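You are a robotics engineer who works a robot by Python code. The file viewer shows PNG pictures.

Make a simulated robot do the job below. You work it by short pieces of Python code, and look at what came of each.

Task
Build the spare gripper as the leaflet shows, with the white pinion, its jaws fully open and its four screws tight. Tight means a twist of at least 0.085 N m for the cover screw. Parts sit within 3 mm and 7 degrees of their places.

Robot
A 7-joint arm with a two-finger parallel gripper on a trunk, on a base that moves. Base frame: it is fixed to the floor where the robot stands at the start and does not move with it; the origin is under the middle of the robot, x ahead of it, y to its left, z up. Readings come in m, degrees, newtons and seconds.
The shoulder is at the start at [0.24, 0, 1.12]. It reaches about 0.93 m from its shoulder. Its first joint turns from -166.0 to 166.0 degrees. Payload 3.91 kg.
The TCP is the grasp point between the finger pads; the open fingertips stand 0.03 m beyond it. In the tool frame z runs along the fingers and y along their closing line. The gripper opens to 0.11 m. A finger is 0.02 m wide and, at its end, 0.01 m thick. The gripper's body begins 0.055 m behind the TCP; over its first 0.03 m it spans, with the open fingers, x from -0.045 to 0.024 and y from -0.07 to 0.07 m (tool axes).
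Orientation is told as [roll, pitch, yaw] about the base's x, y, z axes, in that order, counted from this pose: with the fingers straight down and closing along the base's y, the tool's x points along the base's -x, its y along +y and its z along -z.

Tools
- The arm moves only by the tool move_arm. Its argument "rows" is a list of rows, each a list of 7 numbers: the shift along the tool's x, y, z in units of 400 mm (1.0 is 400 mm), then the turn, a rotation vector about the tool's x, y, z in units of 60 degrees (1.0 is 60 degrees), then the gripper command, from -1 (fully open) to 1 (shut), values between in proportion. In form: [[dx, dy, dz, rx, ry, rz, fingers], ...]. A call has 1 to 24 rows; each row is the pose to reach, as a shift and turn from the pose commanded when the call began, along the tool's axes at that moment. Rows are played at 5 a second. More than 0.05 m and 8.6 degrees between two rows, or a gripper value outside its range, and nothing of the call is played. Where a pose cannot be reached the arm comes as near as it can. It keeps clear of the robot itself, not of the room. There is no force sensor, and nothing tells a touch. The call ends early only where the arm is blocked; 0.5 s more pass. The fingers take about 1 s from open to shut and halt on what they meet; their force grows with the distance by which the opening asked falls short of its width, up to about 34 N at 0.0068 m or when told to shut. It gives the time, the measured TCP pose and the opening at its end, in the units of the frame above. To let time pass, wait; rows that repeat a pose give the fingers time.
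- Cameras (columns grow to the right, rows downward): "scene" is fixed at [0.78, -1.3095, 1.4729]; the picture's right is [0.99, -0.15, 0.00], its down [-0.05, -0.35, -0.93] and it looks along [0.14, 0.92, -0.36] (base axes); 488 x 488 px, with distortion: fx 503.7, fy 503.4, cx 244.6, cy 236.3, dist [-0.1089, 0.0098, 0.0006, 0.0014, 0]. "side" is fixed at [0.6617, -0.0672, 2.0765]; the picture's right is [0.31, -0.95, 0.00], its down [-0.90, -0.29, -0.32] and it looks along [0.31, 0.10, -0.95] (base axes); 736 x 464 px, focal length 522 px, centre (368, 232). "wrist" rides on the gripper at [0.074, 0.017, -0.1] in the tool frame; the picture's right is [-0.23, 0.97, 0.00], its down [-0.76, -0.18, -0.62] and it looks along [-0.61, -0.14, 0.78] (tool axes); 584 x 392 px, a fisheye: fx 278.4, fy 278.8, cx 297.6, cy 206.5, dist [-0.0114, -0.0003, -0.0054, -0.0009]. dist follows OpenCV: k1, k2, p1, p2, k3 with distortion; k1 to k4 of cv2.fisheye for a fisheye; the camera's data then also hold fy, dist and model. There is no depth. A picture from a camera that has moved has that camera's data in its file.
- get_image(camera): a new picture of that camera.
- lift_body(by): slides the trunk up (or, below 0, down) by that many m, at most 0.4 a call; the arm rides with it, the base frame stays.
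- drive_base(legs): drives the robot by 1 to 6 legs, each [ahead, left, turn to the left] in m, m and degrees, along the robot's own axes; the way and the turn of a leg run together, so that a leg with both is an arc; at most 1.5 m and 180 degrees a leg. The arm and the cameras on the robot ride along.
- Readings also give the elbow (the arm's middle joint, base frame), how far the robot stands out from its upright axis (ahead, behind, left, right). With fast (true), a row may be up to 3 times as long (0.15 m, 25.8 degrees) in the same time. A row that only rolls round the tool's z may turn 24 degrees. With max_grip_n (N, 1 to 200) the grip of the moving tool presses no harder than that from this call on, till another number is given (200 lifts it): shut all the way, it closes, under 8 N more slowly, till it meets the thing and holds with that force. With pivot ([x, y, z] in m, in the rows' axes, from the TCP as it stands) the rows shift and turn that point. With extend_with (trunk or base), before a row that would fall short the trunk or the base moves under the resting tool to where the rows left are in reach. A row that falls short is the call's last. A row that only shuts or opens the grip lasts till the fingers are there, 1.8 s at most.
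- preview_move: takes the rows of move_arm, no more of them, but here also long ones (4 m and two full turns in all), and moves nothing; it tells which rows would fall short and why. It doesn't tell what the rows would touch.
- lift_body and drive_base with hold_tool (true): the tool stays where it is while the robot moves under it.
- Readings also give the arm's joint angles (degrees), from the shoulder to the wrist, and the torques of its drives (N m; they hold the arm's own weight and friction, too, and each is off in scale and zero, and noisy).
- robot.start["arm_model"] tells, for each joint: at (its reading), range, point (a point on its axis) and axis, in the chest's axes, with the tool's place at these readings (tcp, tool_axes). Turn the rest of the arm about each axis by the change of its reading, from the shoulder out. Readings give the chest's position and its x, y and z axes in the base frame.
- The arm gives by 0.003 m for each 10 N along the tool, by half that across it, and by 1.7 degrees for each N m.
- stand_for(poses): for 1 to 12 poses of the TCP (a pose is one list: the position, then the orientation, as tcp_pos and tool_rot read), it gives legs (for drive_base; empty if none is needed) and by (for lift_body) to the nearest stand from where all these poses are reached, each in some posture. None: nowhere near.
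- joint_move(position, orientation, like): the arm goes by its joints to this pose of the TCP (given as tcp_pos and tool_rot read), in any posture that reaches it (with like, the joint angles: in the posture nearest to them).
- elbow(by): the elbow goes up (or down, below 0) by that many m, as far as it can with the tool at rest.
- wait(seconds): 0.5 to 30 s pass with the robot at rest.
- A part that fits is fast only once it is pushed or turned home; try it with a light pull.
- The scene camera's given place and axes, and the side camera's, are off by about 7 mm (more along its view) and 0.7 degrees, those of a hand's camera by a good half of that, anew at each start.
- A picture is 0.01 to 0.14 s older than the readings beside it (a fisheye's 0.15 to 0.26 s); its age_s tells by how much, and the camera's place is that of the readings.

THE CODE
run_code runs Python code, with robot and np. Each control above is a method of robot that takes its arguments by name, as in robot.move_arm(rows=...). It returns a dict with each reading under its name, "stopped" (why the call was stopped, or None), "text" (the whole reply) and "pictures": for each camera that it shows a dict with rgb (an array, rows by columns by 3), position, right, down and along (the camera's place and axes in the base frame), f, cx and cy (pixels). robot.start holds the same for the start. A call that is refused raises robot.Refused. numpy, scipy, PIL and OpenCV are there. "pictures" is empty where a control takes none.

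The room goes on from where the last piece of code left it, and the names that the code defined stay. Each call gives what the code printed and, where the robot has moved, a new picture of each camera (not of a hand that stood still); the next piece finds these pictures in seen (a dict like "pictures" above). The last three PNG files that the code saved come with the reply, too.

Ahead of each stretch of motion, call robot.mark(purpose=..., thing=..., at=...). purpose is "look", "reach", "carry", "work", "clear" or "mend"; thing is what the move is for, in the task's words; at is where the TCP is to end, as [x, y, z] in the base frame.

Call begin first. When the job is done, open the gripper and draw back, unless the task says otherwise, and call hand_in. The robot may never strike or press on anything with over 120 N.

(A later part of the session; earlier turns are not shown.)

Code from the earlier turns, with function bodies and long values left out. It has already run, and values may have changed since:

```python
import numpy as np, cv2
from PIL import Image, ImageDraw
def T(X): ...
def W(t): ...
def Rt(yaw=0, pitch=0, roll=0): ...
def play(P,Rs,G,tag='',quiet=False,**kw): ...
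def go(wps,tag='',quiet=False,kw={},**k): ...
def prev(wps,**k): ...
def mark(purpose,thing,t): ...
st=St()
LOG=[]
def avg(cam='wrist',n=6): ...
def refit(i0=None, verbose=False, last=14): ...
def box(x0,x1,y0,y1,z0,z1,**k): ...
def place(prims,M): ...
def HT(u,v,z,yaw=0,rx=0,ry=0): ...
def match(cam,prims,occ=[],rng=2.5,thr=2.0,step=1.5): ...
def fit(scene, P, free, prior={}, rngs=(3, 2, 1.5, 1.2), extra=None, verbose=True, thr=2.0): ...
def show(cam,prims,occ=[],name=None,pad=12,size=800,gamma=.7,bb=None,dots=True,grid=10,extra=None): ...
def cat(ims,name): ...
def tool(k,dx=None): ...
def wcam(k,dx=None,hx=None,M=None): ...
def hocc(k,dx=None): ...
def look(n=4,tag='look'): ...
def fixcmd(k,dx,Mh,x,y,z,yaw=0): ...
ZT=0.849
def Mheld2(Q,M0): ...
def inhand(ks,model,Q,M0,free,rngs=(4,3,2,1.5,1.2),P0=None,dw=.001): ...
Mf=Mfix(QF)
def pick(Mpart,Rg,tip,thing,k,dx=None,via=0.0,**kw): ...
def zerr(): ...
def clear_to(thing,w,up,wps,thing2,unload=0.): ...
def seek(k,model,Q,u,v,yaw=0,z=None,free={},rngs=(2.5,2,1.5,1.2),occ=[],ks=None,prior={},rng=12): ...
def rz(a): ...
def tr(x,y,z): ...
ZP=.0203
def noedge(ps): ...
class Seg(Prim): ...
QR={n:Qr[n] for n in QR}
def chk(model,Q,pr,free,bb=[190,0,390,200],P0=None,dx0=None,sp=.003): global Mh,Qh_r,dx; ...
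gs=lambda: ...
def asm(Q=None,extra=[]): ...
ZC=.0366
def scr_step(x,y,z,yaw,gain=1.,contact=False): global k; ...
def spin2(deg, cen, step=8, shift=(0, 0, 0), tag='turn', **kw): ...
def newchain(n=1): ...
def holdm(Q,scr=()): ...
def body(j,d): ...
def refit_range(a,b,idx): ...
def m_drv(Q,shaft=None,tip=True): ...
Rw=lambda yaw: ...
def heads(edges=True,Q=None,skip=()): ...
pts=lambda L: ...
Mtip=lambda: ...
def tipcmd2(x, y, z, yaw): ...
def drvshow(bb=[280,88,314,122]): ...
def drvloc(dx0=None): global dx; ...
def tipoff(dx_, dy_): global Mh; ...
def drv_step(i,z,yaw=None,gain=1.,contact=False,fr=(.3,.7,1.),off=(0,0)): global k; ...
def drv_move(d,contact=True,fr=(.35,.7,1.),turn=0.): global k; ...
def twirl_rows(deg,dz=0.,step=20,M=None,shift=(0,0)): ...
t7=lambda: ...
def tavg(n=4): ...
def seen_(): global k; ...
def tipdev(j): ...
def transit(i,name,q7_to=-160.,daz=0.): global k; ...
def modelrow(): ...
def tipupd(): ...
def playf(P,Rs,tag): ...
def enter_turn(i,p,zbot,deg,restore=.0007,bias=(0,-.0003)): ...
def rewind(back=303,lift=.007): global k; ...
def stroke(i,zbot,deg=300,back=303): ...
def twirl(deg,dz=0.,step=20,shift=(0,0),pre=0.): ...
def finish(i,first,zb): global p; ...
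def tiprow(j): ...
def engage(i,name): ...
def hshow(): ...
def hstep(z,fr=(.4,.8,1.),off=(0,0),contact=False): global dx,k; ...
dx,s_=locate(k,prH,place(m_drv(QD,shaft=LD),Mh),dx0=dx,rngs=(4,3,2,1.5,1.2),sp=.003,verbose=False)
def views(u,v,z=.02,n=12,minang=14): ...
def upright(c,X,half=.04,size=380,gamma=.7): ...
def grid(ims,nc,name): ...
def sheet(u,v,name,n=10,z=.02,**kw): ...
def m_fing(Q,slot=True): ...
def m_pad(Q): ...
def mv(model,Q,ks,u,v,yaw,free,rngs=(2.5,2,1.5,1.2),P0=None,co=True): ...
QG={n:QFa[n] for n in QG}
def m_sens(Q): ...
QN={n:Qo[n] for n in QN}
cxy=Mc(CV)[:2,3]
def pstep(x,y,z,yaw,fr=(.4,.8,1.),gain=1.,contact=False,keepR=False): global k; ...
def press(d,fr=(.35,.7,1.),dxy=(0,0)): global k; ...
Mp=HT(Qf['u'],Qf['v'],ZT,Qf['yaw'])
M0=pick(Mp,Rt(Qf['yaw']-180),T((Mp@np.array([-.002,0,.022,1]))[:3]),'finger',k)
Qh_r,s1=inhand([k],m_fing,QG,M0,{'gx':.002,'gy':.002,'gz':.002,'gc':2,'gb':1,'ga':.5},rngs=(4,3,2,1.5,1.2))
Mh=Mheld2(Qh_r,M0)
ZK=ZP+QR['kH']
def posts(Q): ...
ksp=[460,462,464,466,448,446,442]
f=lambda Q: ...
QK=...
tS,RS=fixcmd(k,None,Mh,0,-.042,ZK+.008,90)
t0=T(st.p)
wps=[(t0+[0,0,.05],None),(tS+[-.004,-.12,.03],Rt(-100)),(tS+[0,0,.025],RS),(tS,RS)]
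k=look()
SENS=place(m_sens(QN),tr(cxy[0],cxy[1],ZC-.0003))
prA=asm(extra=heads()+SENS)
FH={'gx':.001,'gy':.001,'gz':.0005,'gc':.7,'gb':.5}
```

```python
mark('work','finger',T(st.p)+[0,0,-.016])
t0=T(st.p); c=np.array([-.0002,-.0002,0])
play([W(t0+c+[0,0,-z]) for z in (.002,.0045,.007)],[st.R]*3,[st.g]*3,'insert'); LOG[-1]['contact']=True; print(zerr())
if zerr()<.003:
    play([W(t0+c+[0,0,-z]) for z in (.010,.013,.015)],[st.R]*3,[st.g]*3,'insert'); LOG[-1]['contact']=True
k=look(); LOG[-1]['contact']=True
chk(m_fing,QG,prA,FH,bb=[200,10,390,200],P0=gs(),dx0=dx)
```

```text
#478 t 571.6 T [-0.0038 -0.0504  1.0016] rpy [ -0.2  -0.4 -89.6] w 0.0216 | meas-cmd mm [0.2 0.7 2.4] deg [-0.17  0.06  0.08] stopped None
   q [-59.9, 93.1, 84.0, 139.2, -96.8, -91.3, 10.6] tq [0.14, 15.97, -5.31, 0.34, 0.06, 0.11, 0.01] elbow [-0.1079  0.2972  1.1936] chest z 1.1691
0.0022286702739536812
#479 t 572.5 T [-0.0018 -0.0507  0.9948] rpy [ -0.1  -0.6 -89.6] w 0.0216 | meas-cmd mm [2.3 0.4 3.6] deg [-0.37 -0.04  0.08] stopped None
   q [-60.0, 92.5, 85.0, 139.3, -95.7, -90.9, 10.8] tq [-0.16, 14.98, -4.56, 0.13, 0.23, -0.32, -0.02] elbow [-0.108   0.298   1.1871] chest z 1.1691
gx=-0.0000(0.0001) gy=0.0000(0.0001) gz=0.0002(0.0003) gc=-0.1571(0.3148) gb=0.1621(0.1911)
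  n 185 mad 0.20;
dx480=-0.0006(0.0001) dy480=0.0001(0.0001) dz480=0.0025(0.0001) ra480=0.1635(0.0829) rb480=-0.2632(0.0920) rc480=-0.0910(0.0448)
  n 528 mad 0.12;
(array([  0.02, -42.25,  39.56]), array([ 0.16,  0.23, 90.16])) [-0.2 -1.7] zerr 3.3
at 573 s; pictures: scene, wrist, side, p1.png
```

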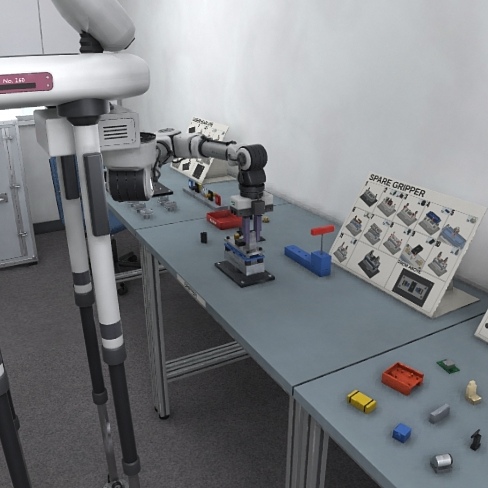

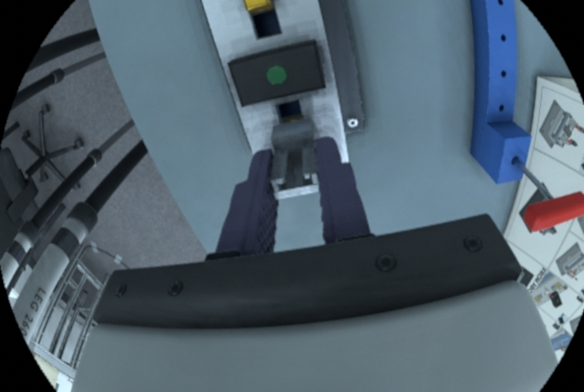

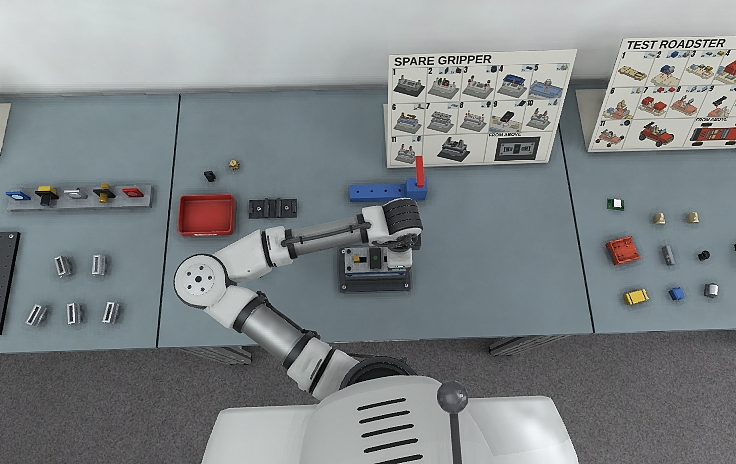

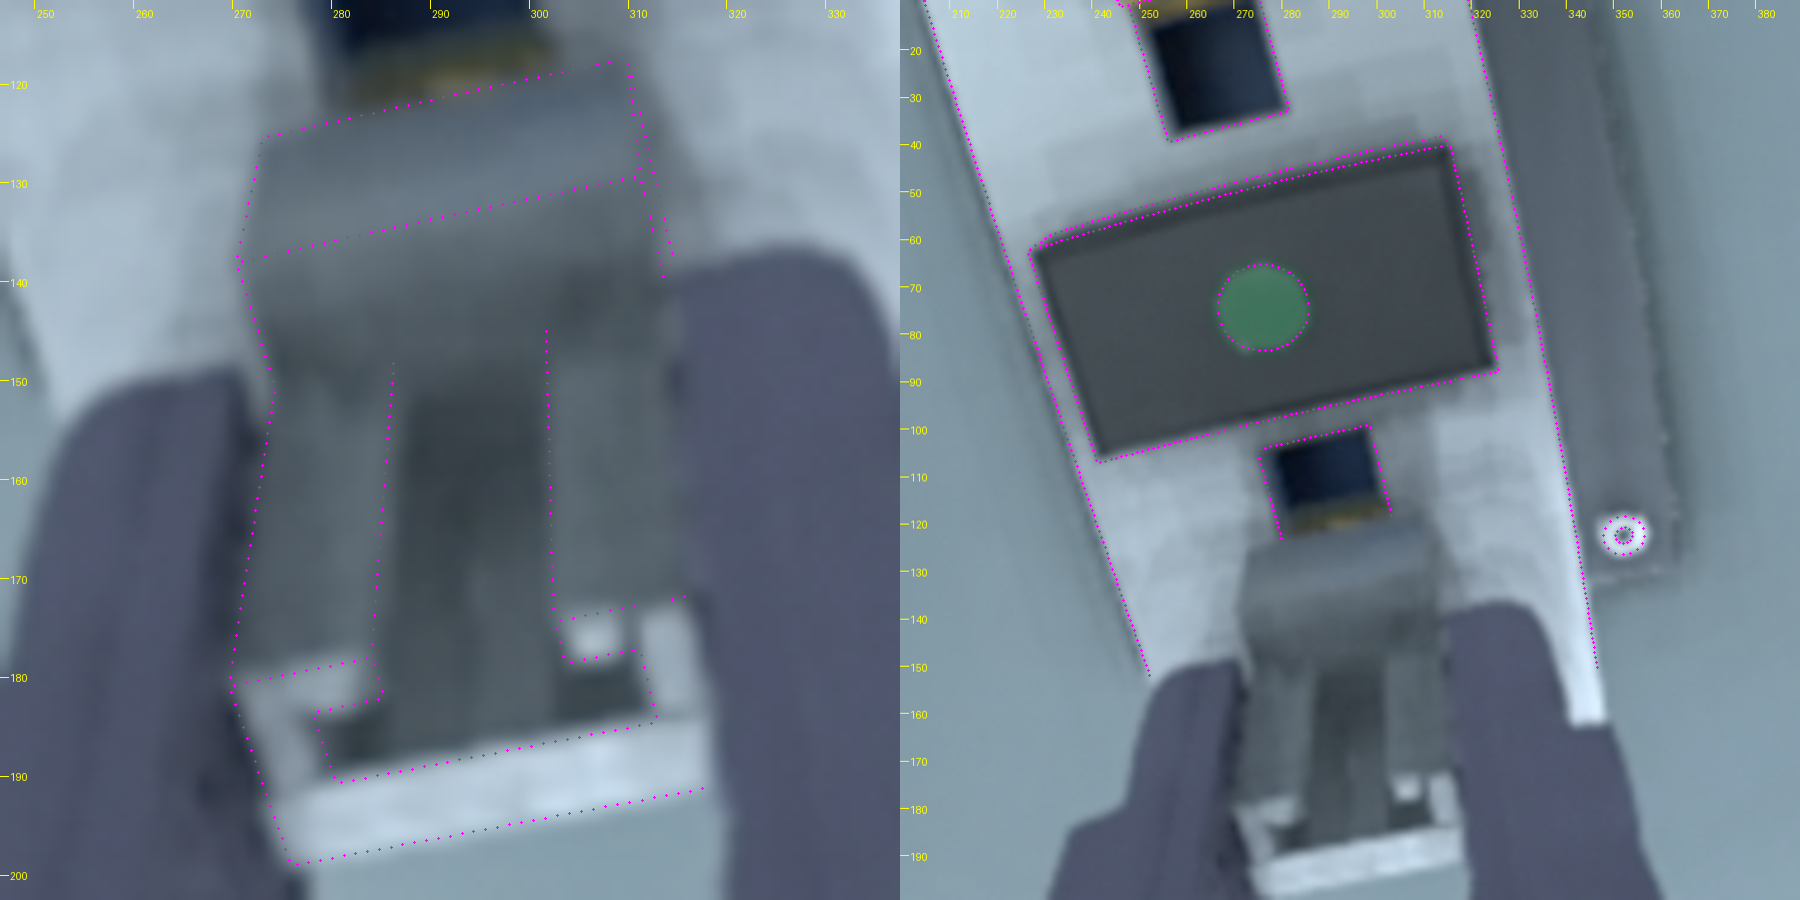

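```python
press(.0045)
chk(m_fing,QG,prA,FH,bb=[200,10,390,200],P0=gs(),dx0=dx)
```

```text
#481 t 573.8 T [-0.0035 -0.0515  0.9925] rpy [ -0.1  -0.5 -89.6] w 0.0216 | meas-cmd mm [ 0.5 -0.4  5.8] deg [-0.27 -0.04  0.08] stopped None
   q [-60.0, 92.3, 85.4, 139.3, -95.1, -90.7, 10.7] tq [0.01, 13.58, -2.04, 0.54, 0.39, -0.41, -0.02] elbow [-0.1078  0.2937  1.1861] chest z 1.168
gx=-0.0000(0.0002) gy=0.0000(0.0001) gz=0.0000(0.0003) gc=-0.2491(0.3284) gb=0.0216(0.1985)
  n 194 mad 0.22;
dx482=-0.0008(0.0001) dy482=0.0001(0.0001) dz482=0.0051(0.0001) ra482=0.1771(0.0822) rb482=-0.4818(0.0923) rc482=-0.0750(0.0446)
  n 525 mad 0.17;
(array([  0.02, -42.18,  37.46]), array([-0.06,  0.07, 90.08])) [-0.2 -1.6] zerr 5.4
at 574 s; pictures: scene, wrist, side, p1.png
```

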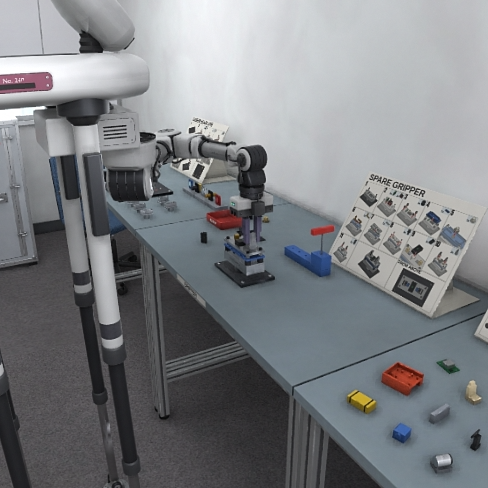

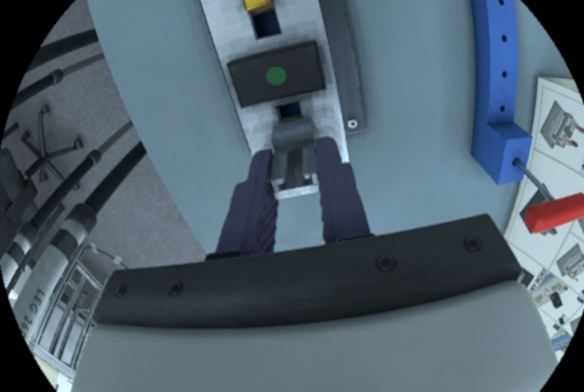

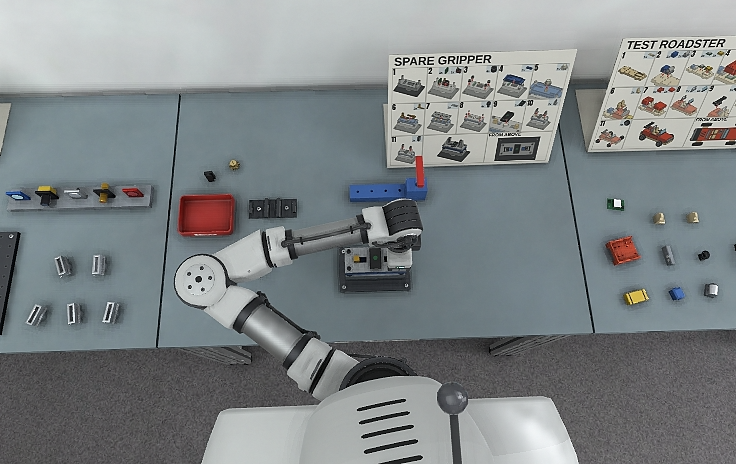

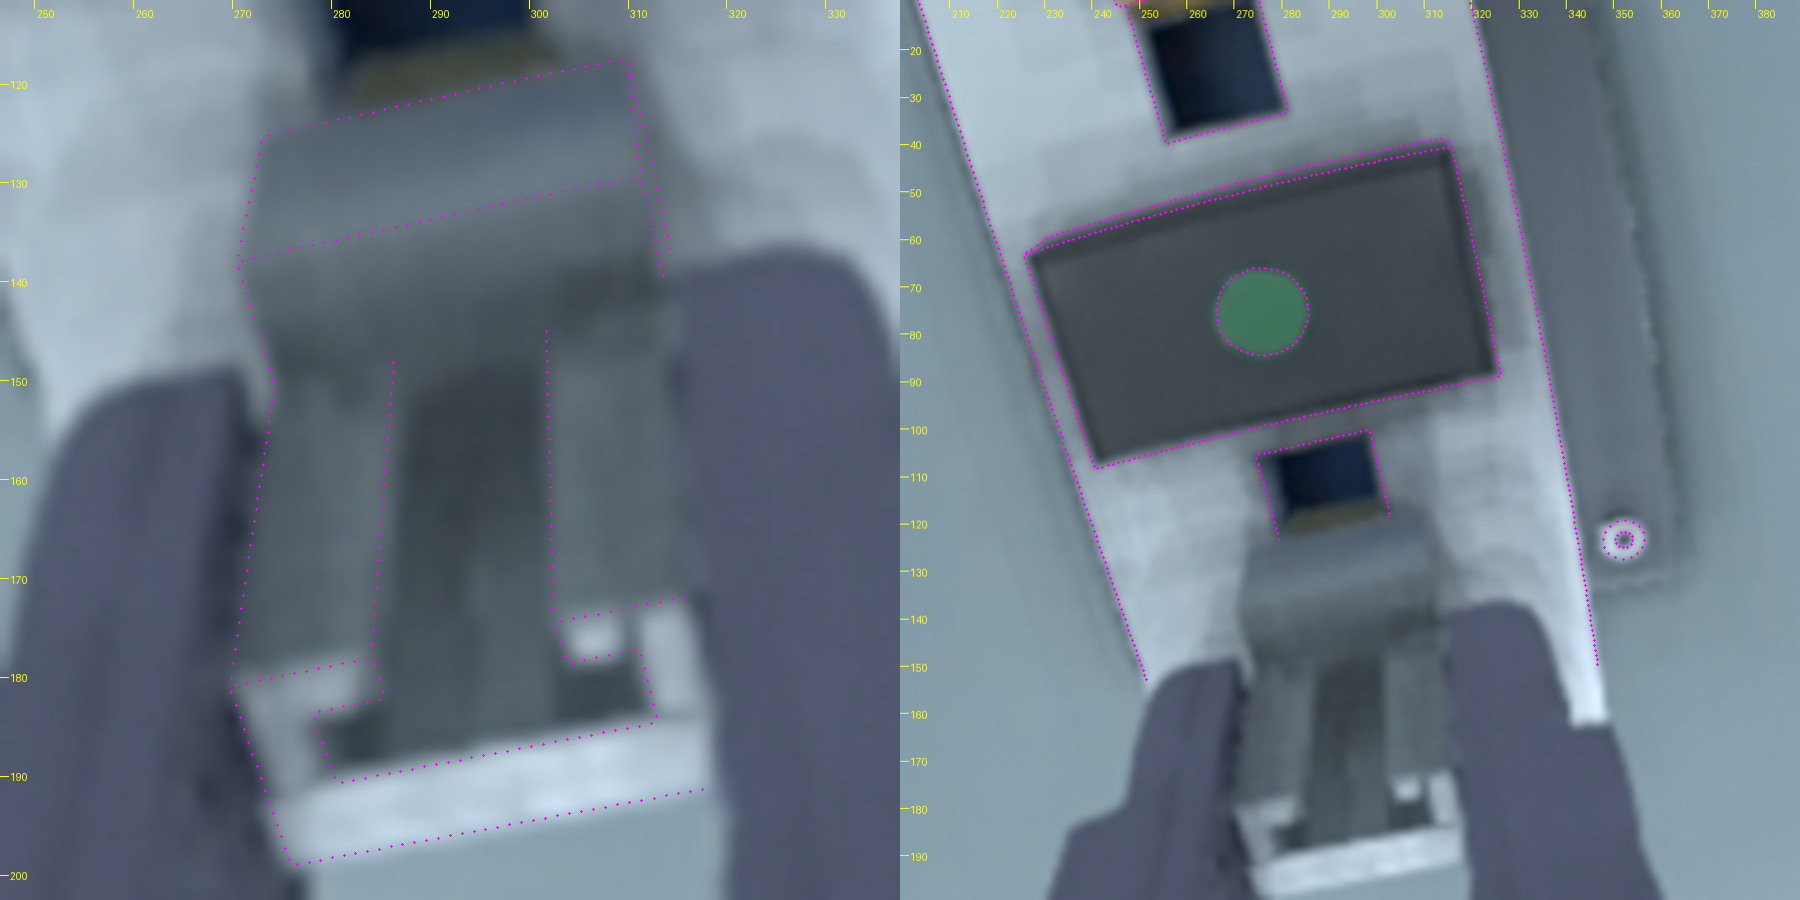

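```python
press(.002,fr=(.5,1.))
chk(m_fing,QG,prA,FH,bb=[200,10,390,200],P0=gs(),dx0=dx)
MFR=np.linalg.inv(Mf)@tool(k,dx)@Mh
t0=T(st.p)
wps=[((.04,.07,1.045),Rt(-104),.04),((.078,.137,.995),Rt(-112),.04),((.078,.137,.958),Rt(-112),.04)]
prev([(t0+[0,0,.05],None)]+wps,blend=.02)
```

```text
#483 t 574.8 T [-0.0036 -0.0514  0.9924] rpy [ -0.1  -0.5 -89.6] w 0.0216 | meas-cmd mm [ 0.4 -0.3  7.7] deg [-0.27 -0.04  0.08] stopped None
   q [-60.0, 92.3, 85.4, 139.3, -95.1, -90.8, 10.7] tq [0.01, 13.79, -2.08, 0.08, 0.33, -0.26, -0.02] elbow [-0.1078  0.2937  1.1861] chest z 1.1679
gx=0.0001(0.0002) gy=-0.0000(0.0001) gz=0.0002(0.0003) gc=-0.2241(0.3216) gb=-0.0208(0.1906)
  n 184 mad 0.20;
dx484=-0.0008(0.0001) dy484=0.0001(0.0001) dz484=0.0070(0.0001) ra484=0.1838(0.0820) rb484=-0.5444(0.0930) rc484=-0.0645(0.0446)
  n 526 mad 0.18;
(array([  0.06, -42.05,  37.5 ]), array([-0.12,  0.03, 90.12])) [-0.7 -1.7] zerr 7.3
10 rows; every row is in reach
at 575 s; pictures: scene, wrist, side, p1.png
```

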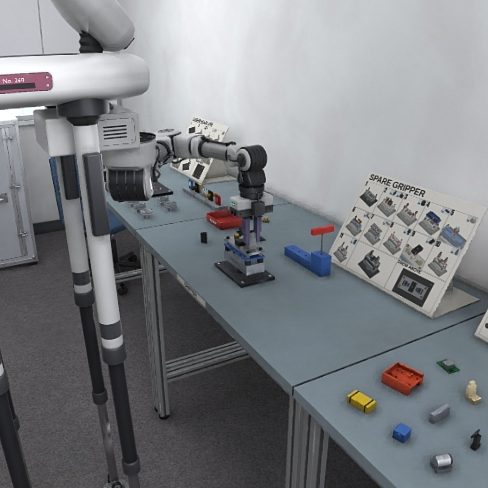

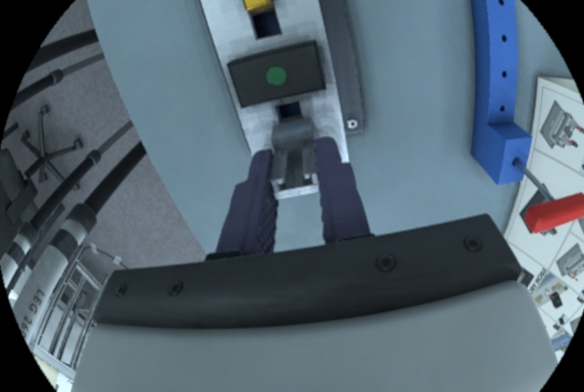

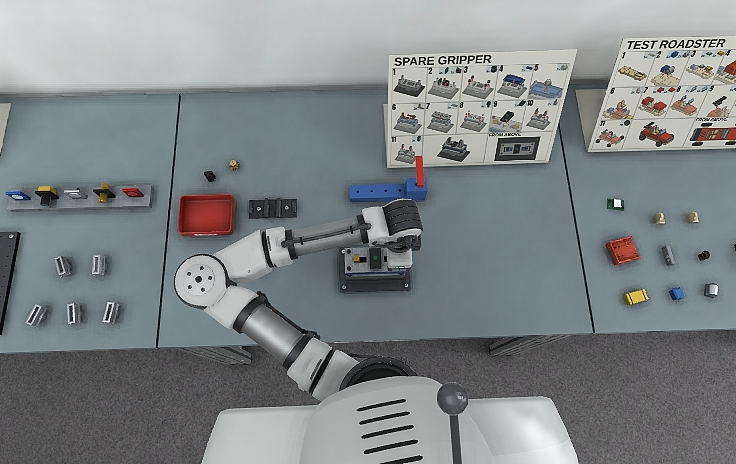

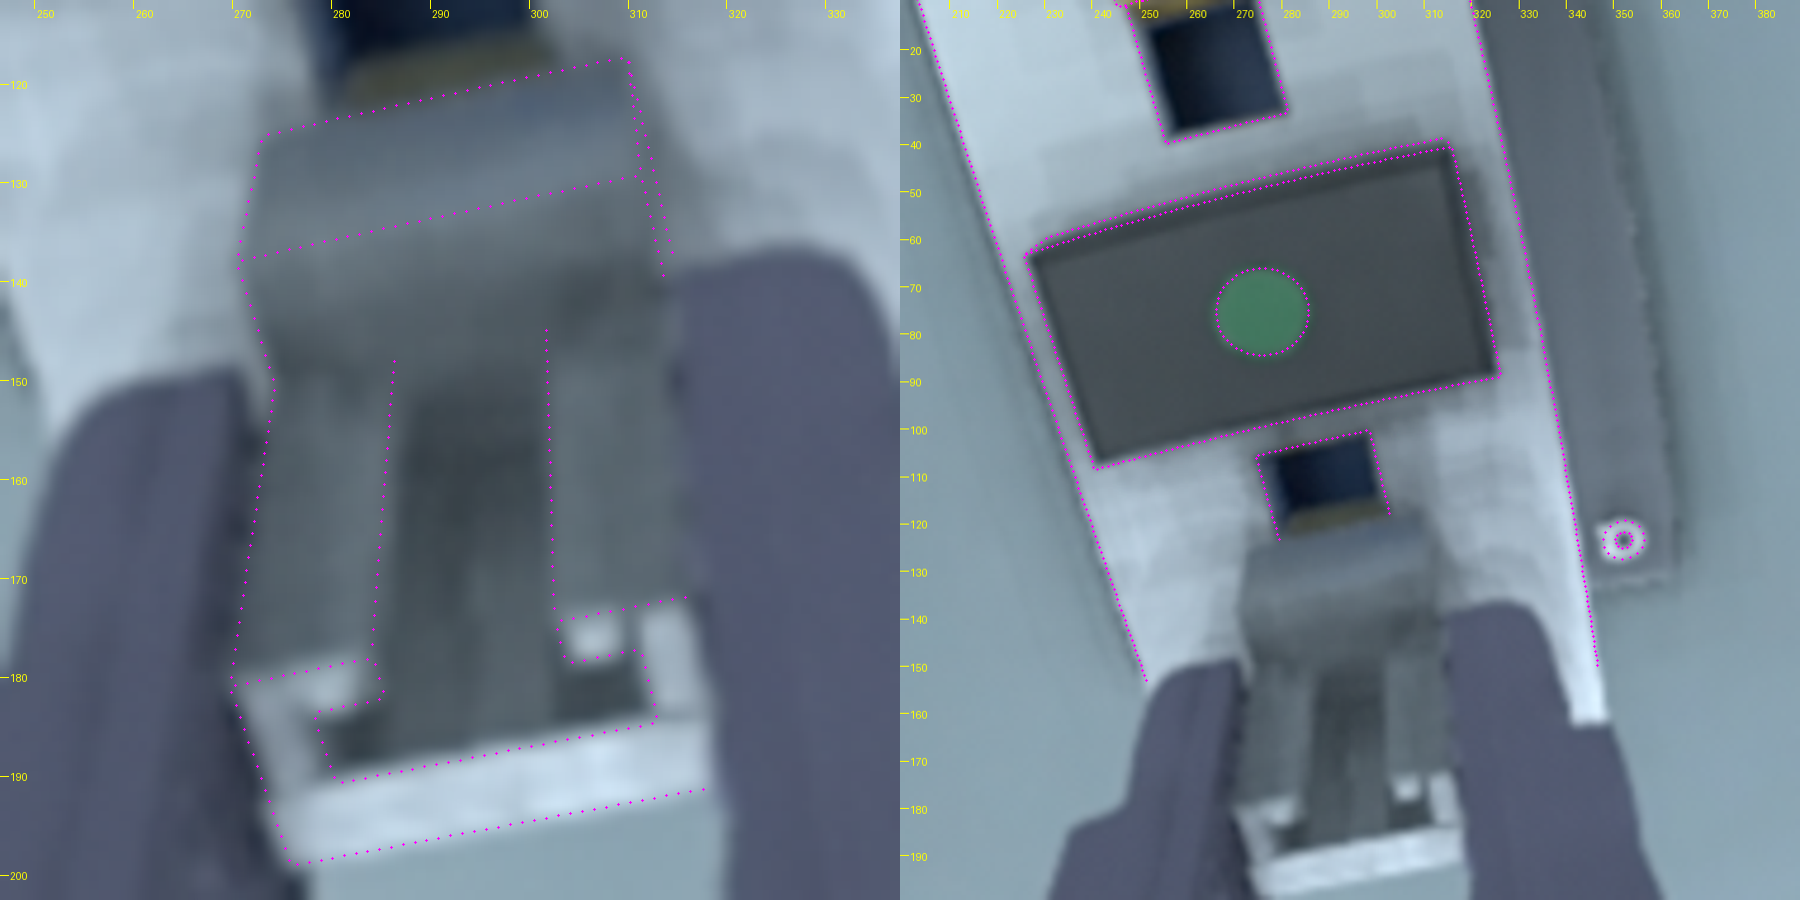

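```python
clear_to('finger',.04,.05,wps,'finger',unload=.0065); k=look(); refit()
Qf,S=seek(k,m_fing,QG,.078,.137,-112,free={'yaw':8})
cat([show(*S[0],size=800,pad=8),show(*S[0],size=800,pad=8,dots=False)],'p1.png')
```

```text
#486 t 578.5 T [0.0786 0.1381 0.9569] rpy [  -0.1   -0.1 -112.1] w 0.0401 | meas-cmd mm [ 0.6  1.1 -1.1] deg [-0.06  0.13 -0.1 ] stopped None
   q [-79.0, 87.4, 86.6, 121.0, -89.7, -94.3, 70.7] tq [1.14, 19.63, -7.61, 1.53, 0.15, 0.23, -0.09] elbow [-0.2143  0.3476  1.1361] chest z 1.1497
coarse [-2.   0.5]
u=0.0760(0.0001) v=0.1371(0.0001) yaw=-117.0232(0.5807)
  n 123 mad 0.35;
at 579 s; pictures: scene, wrist, side, p1.png
```

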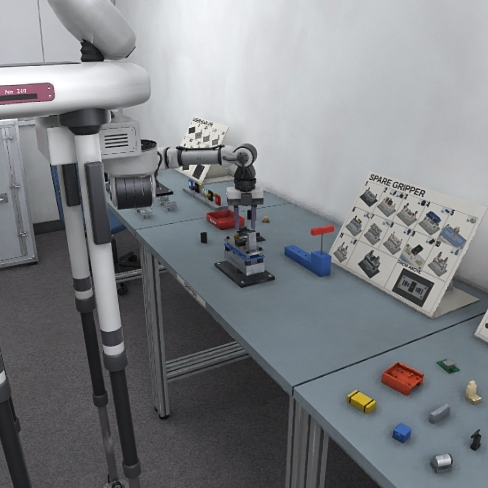

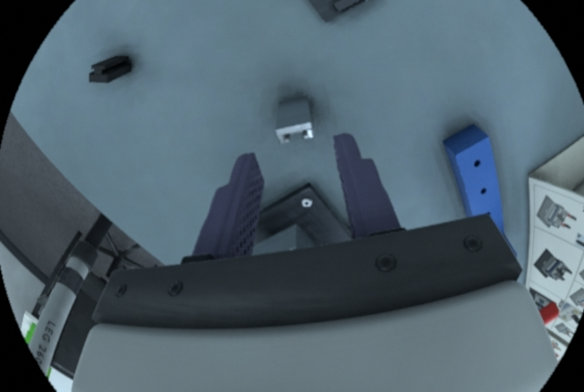

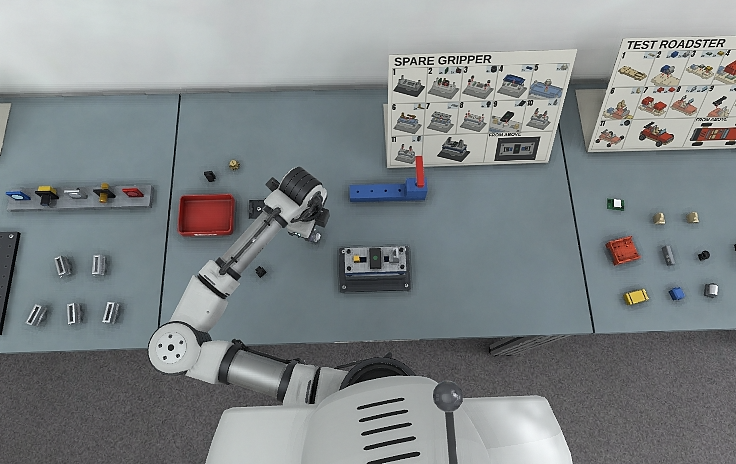

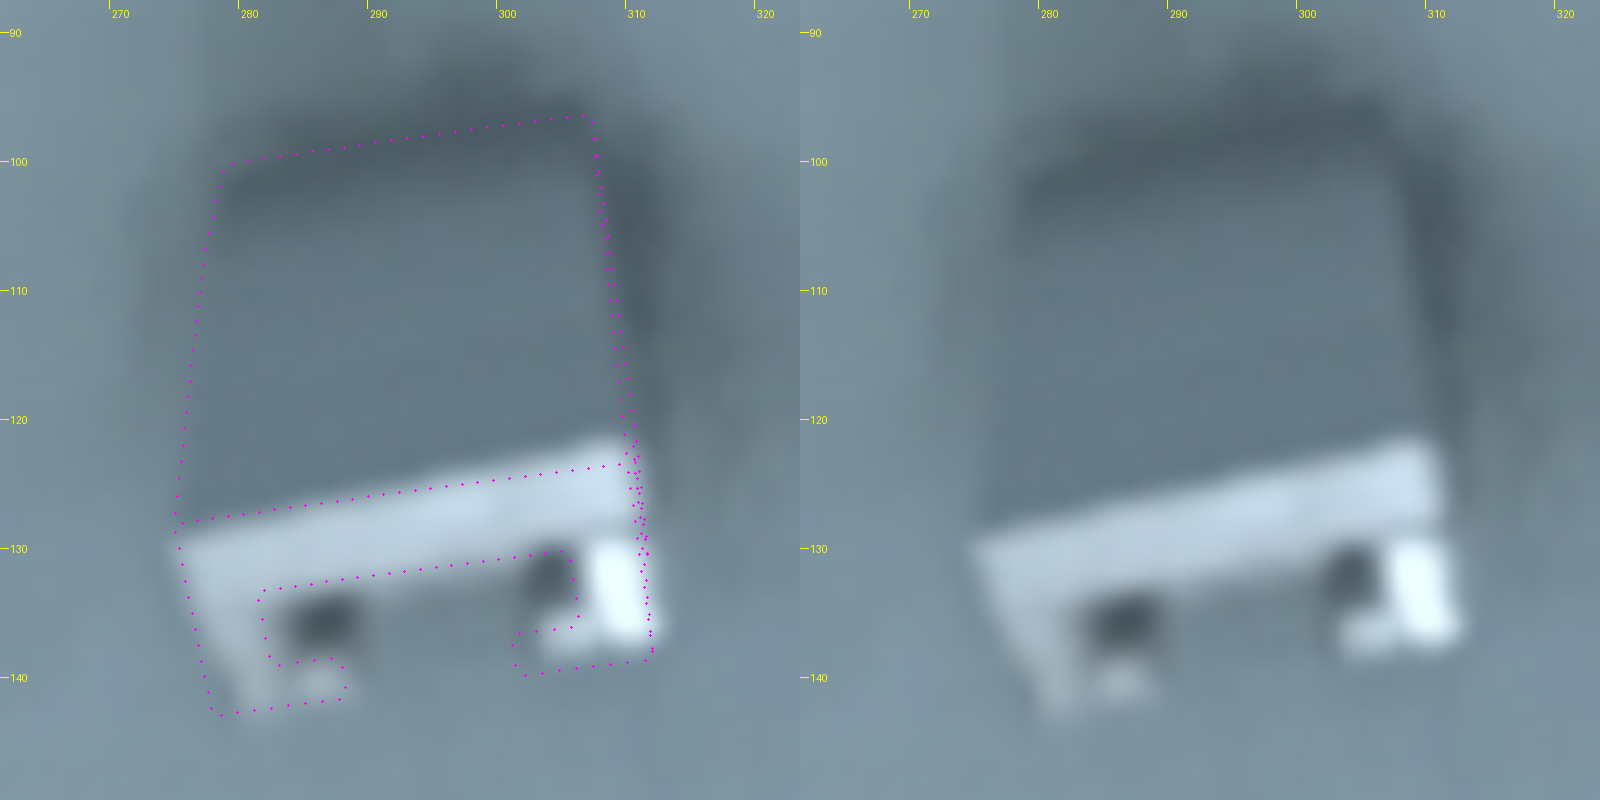

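```python
Qf,S=seek(k,m_fing,QG,.0766,.1371,-112.3,free={},rng=0,rngs=(2,1.5,1.2))
Qf,S=seek(k,m_fing,QG,Qf['u'],Qf['v'],-112.3,free={'yaw':2},rng=0,rngs=(1.5,1.2))
im0=show(*S[0],size=600,pad=8)
assert abs(Qf['yaw']+112.3)<2
Mp=HT(Qf['u'],Qf['v'],ZT,Qf['yaw']); kS=k
M0=pick(Mp,Rt(Qf['yaw']),T((Mp@np.array([-.002,0,.022,1]))[:3]),'finger',k); LOG[-1]['contact']=True
k=len(LOG)-1; avg(n=4)
Qh_r,s1=inhand([k],m_fing,QG,M0,{'gx':.002,'gy':.002,'gz':.001,'gc':1,'gb':.5},rngs=(3,2,1.5,1.2)); Mh=Mheld2(Qh_r,M0)
cat([im0,show(*s1[0],size=600,pad=8),show(*s1[0],size=600,pad=8,dots=False)],'p1.png')
```

```text
u=0.0764(0.0001) v=0.1371(0.0001)
  n 117 mad 0.41;
u=0.0762(0.0001) v=0.1372(0.0001) yaw=-115.5766(0.5982)
  n 126 mad 0.35;
Traceback (most recent call last):
  File "code211", line 4, in <module>
    assert abs(Qf['yaw']+112.3)<2
           ^^^^^^^^^^^^^^^^^^^^^^
AssertionError
at 579 s; pictures: none, as the robot has not moved
```

```python
Qf,S=seek(k,m_fing,QG,.0766,.1371,-112.3,free={},rng=0,rngs=(2,1.5,1.2))
m=match(*S[0],1.5)
ex=show(*S[0],size=900,bb=[265,90,325,150]); d=ImageDraw.Draw(ex)
for a,b in (m['q']-[265,90]+.5)*15: d.ellipse([a-2,b-2,a+2,b+2],fill=(255,255,0))
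ex.save('p1.png')
```

```text
u=0.0764(0.0001) v=0.1371(0.0001)
  n 117 mad 0.41;
at 579 s; pictures: p1.png
```

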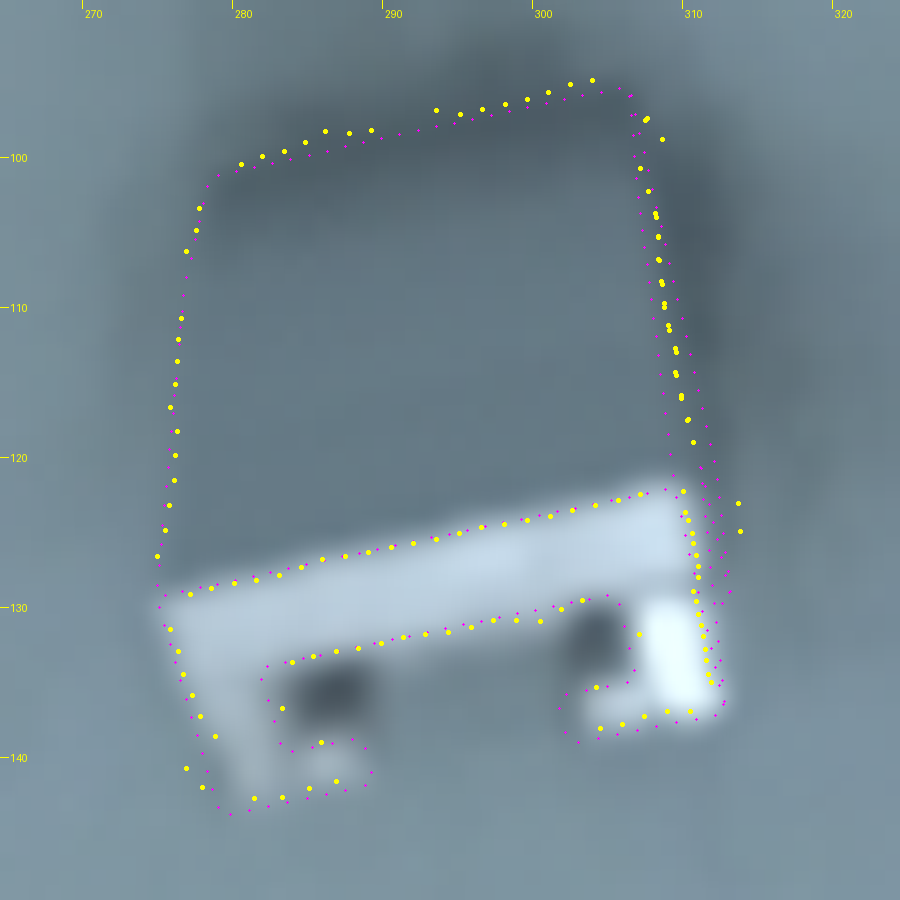

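```python
def m_fback(Q):
    b,w,h0,h,xt=Q['fb'],Q['fw'],Q['f0'],Q['fh'],Q['ft']; e=1.5e-4; o=m_fing(Q)
    return noedge([o[0],o[4]])+o[5:17]+[Seg((-b-e,-w,0),(-b-e,w,0))]+[Seg((-b-e,s*w,0),(-b-e,s*w,h0)) for s in(-1,1)]+[Seg((-b-e,s*w,h0),(xt-e,s*w,h)) for s in(-1,1)]
Qf,S=seek(k,m_fback,QG,Qf['u'],Qf['v'],-112.3,free={'yaw':2},rng=0,rngs=(1.5,1.2))
im0=show(*S[0],size=600,pad=8)
assert abs(Qf['yaw']+112.3)<2
Mp=HT(Qf['u'],Qf['v'],ZT,Qf['yaw']); kS=k
M0=pick(Mp,Rt(Qf['yaw']),T((Mp@np.array([-.002,0,.022,1]))[:3]),'finger',k); LOG[-1]['contact']=True
k=len(LOG)-1; avg(n=4)
Qh_r,s1=inhand([k],m_fback,QG,M0,{'gx':.002,'gy':.002,'gz':.001,'gc':1,'gb':.5},rngs=(3,2,1.5,1.2)); Mh=Mheld2(Qh_r,M0)
cat([im0,show(*s1[0],size=600,pad=8),show(*s1[0],size=600,pad=8,dots=False)],'p1.png')
```

```text
u=0.0767(0.0001) v=0.1370(0.0001) yaw=-112.9995(0.6212)
  n 103 mad 0.33;
#489 t 582.0 T [0.0776 0.1403 0.9011] rpy [  -0.1   -0.1 -112.9] w 0.0216 | meas-cmd mm [0.1 1.4 0.1] deg [-0.05  0.13  0.1 ] stopped None
   q [-79.6, 83.1, 93.0, 120.7, -82.6, -91.1, 72.4] tq [0.46, 19.52, -7.54, 1.71, 0.07, 0.06, -0.03] elbow [-0.2193  0.3467  1.1056] chest z 1.1497
gx=-0.0007(0.0002) gy=0.0001(0.0001) gz=-0.0004(0.0004) gc=0.5521(0.3558) gb=0.5506(0.1887)
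  n 148 mad 0.13;
at 582 s; pictures: scene, wrist, side, p1.png
```

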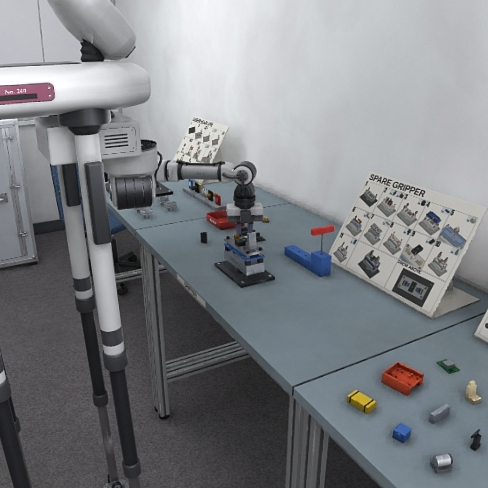

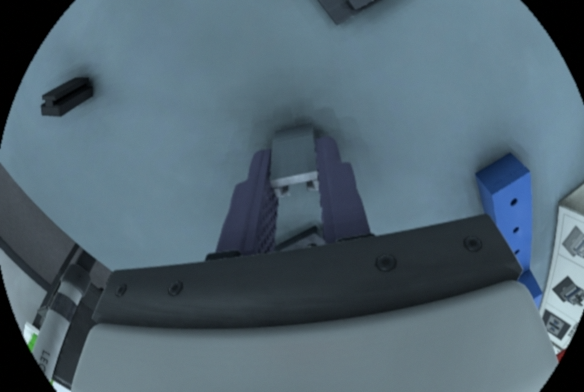

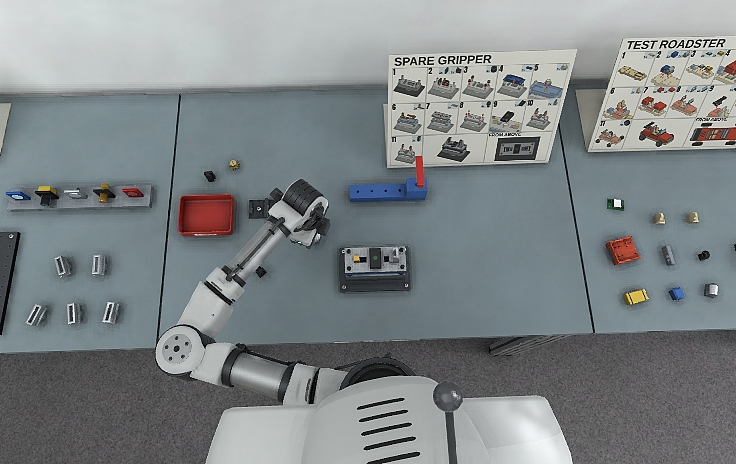

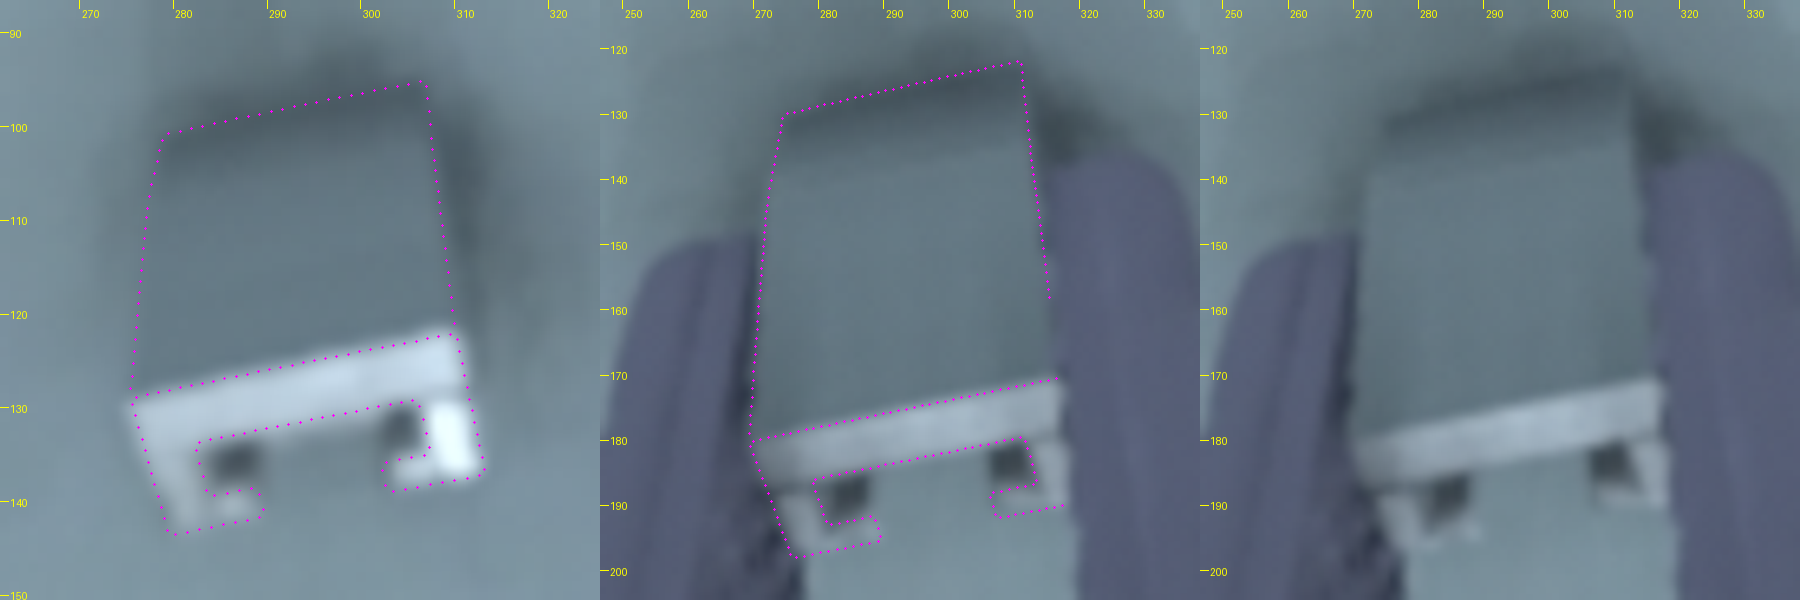

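```python
Qh_r['gc']=0; Qh_r['gb']*=.5; Mh=Mheld2(Qh_r,M0)
tS,RS=fixcmd(k,None,Mh,0,.0422,ZK+.008,-90); t0=T(st.p); print(tS)
wps=[(t0+[0,0,.075],None),(tS+[.035,.05,.03],Rt(-100)),(tS+[0,0,.025],RS),(tS,RS)]
prev(wps,blend=.03)
mark('carry','finger',tS); go(wps,'carry',blend=.03); k=look(); refit()
MFR=tr(0,-.042,.0375)@rz(90) if callable(rz) and rz(90).shape==(4,4) else None
FR=place(m_fing(QG),MFR)
prA=asm(extra=heads()+SENS+FR)
chk(m_fback,QG,prA,FH,bb=[200,70,390,260],P0=gs())
```

```text
[-0.0046  0.0368  1.0121]
9 rows; every row is in reach
#490 t 584.2 T [-0.0045  0.0362  1.0118] rpy [  0.   -0.6 -90.1] w 0.0214 | meas-cmd mm [ 0.  -0.6 -0.3] deg [-0.32  0.   -0.02] stopped None
   q [-75.9, 94.0, 77.9, 138.8, -102.0, -94.4, 26.9] tq [1.4, 15.58, -6.42, 0.0, 0.07, 0.21, -0.05] elbow [-0.1973  0.3433  1.1814] chest z 1.1473
gx=-0.0008(0.0002) gy=0.0003(0.0001) gz=0.0002(0.0004) gc=0.5864(0.3442) gb=0.2071(0.1588)
  n 139 mad 0.19;
coarse [-1. -1.]
dx491=0.0000(0.0001) dy491=-0.0011(0.0001) dz491=0.0003(0.0002) ra491=0.0863(0.0763) rb491=-0.2579(0.0798) rc491=-0.1156(0.0471)
  n 368 mad 0.20;
(array([ 0.43, 41.28, 58.16]), array([  0.26,  -0.03, -89.52])) [-0.1  0.4] zerr -0.1
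at 585 s; pictures: scene, wrist, side, p1.png
```

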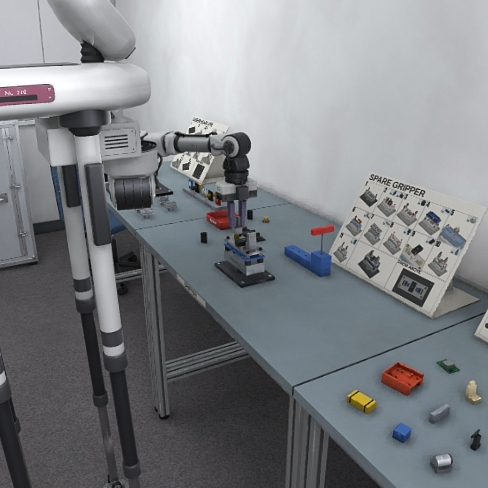

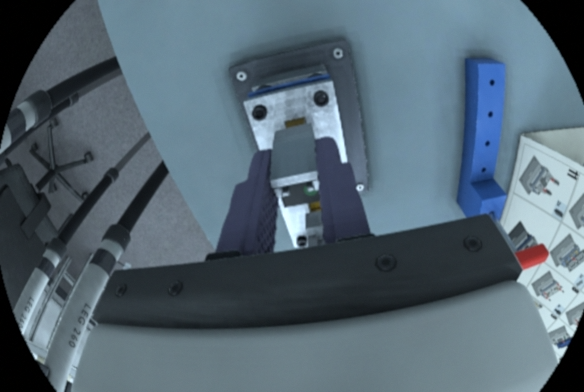

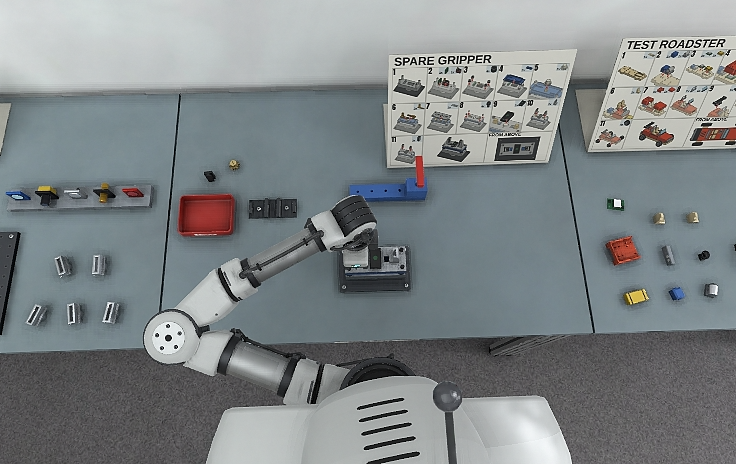

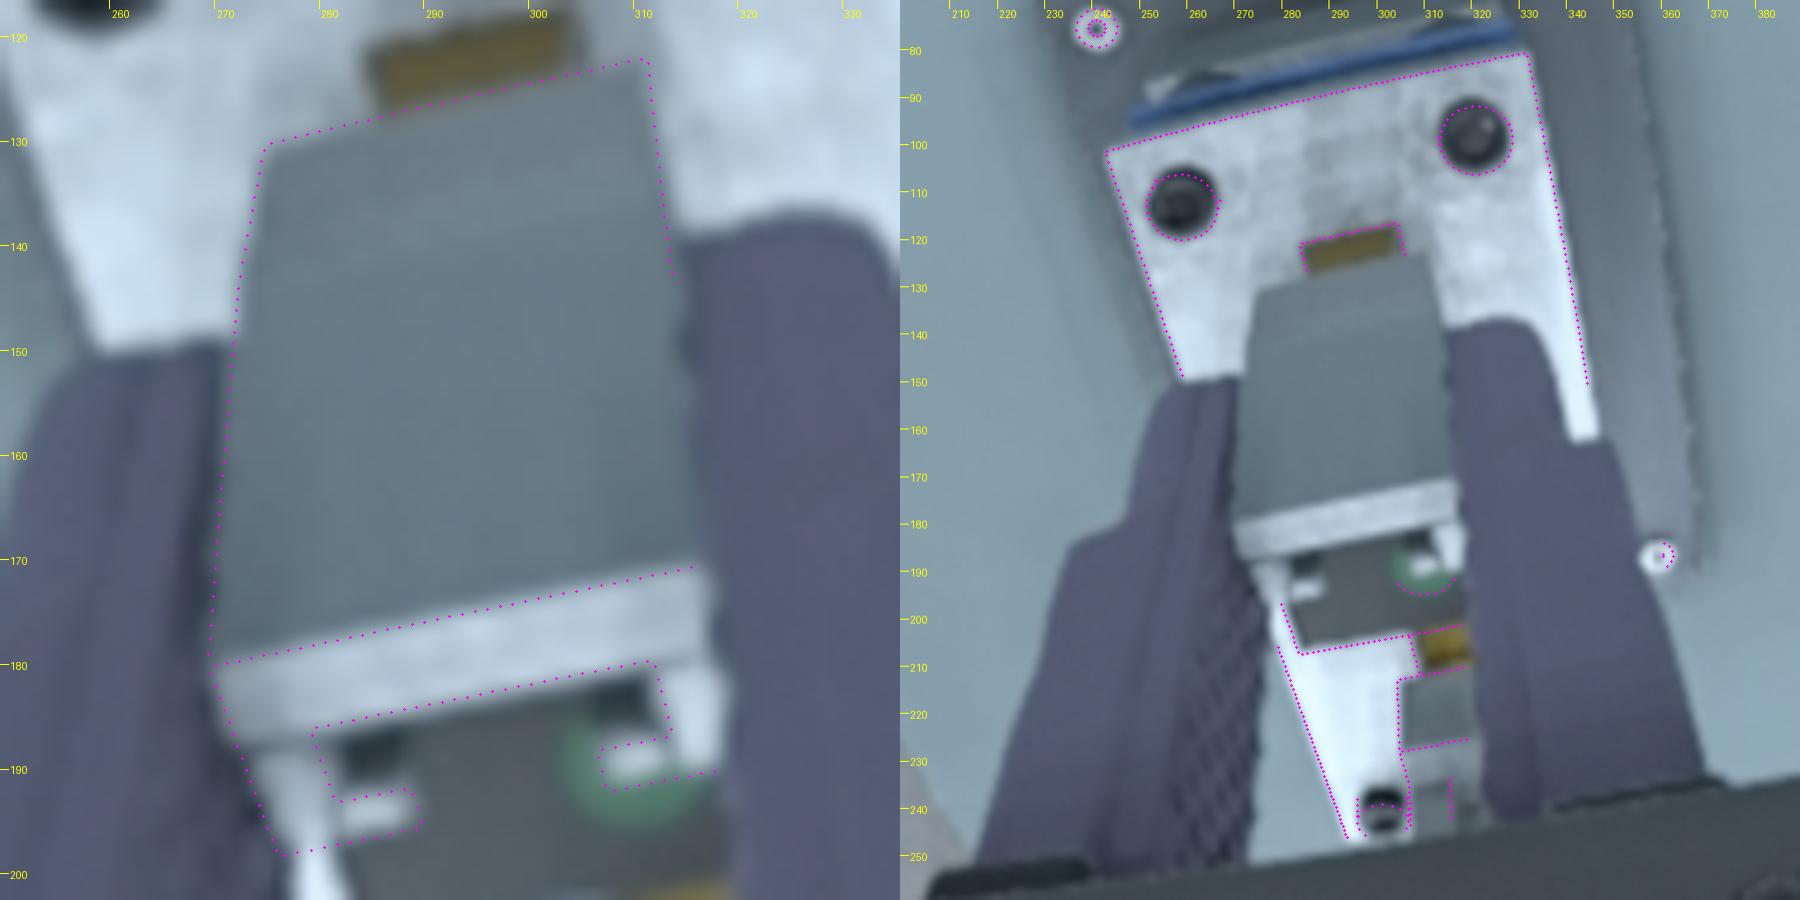

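```python
pstep(-.0001,.0423,ZK+.0024,-89.7)
chk(m_fback,QG,prA,FH,bb=[200,70,390,260],P0=gs(),dx0=dx)
```

```text
#492 t 585.8 T [-0.0057  0.0384  1.006 ] rpy [  0.   -0.6 -90.2] w 0.0214 | meas-cmd mm [-0.8  0.6  0.4] deg [-0.31 -0.25  0.05] stopped None
   q [-76.3, 93.4, 79.0, 139.2, -100.8, -94.1, 27.1] tq [0.0, 17.04, -6.93, 0.06, -0.02, 0.03, 0.01] elbow [-0.1988  0.3428  1.1746] chest z 1.1473
gx=-0.0005(0.0002) gy=0.0002(0.0001) gz=0.0001(0.0004) gc=0.2653(0.3540) gb=-0.0467(0.1647)
  n 134 mad 0.20;
dx493=-0.0006(0.0001) dy493=-0.0004(0.0001) dz493=-0.0000(0.0002) ra493=0.0654(0.0699) rb493=-0.4531(0.0791) rc493=0.0071(0.0489)
  n 348 mad 0.19;
(array([-0.62, 42.66, 51.42]), array([  0.2 ,  -0.28, -89.9 ])) [-0.3 -0. ] zerr 0.3
at 586 s; pictures: scene, wrist, side, p1.png
```

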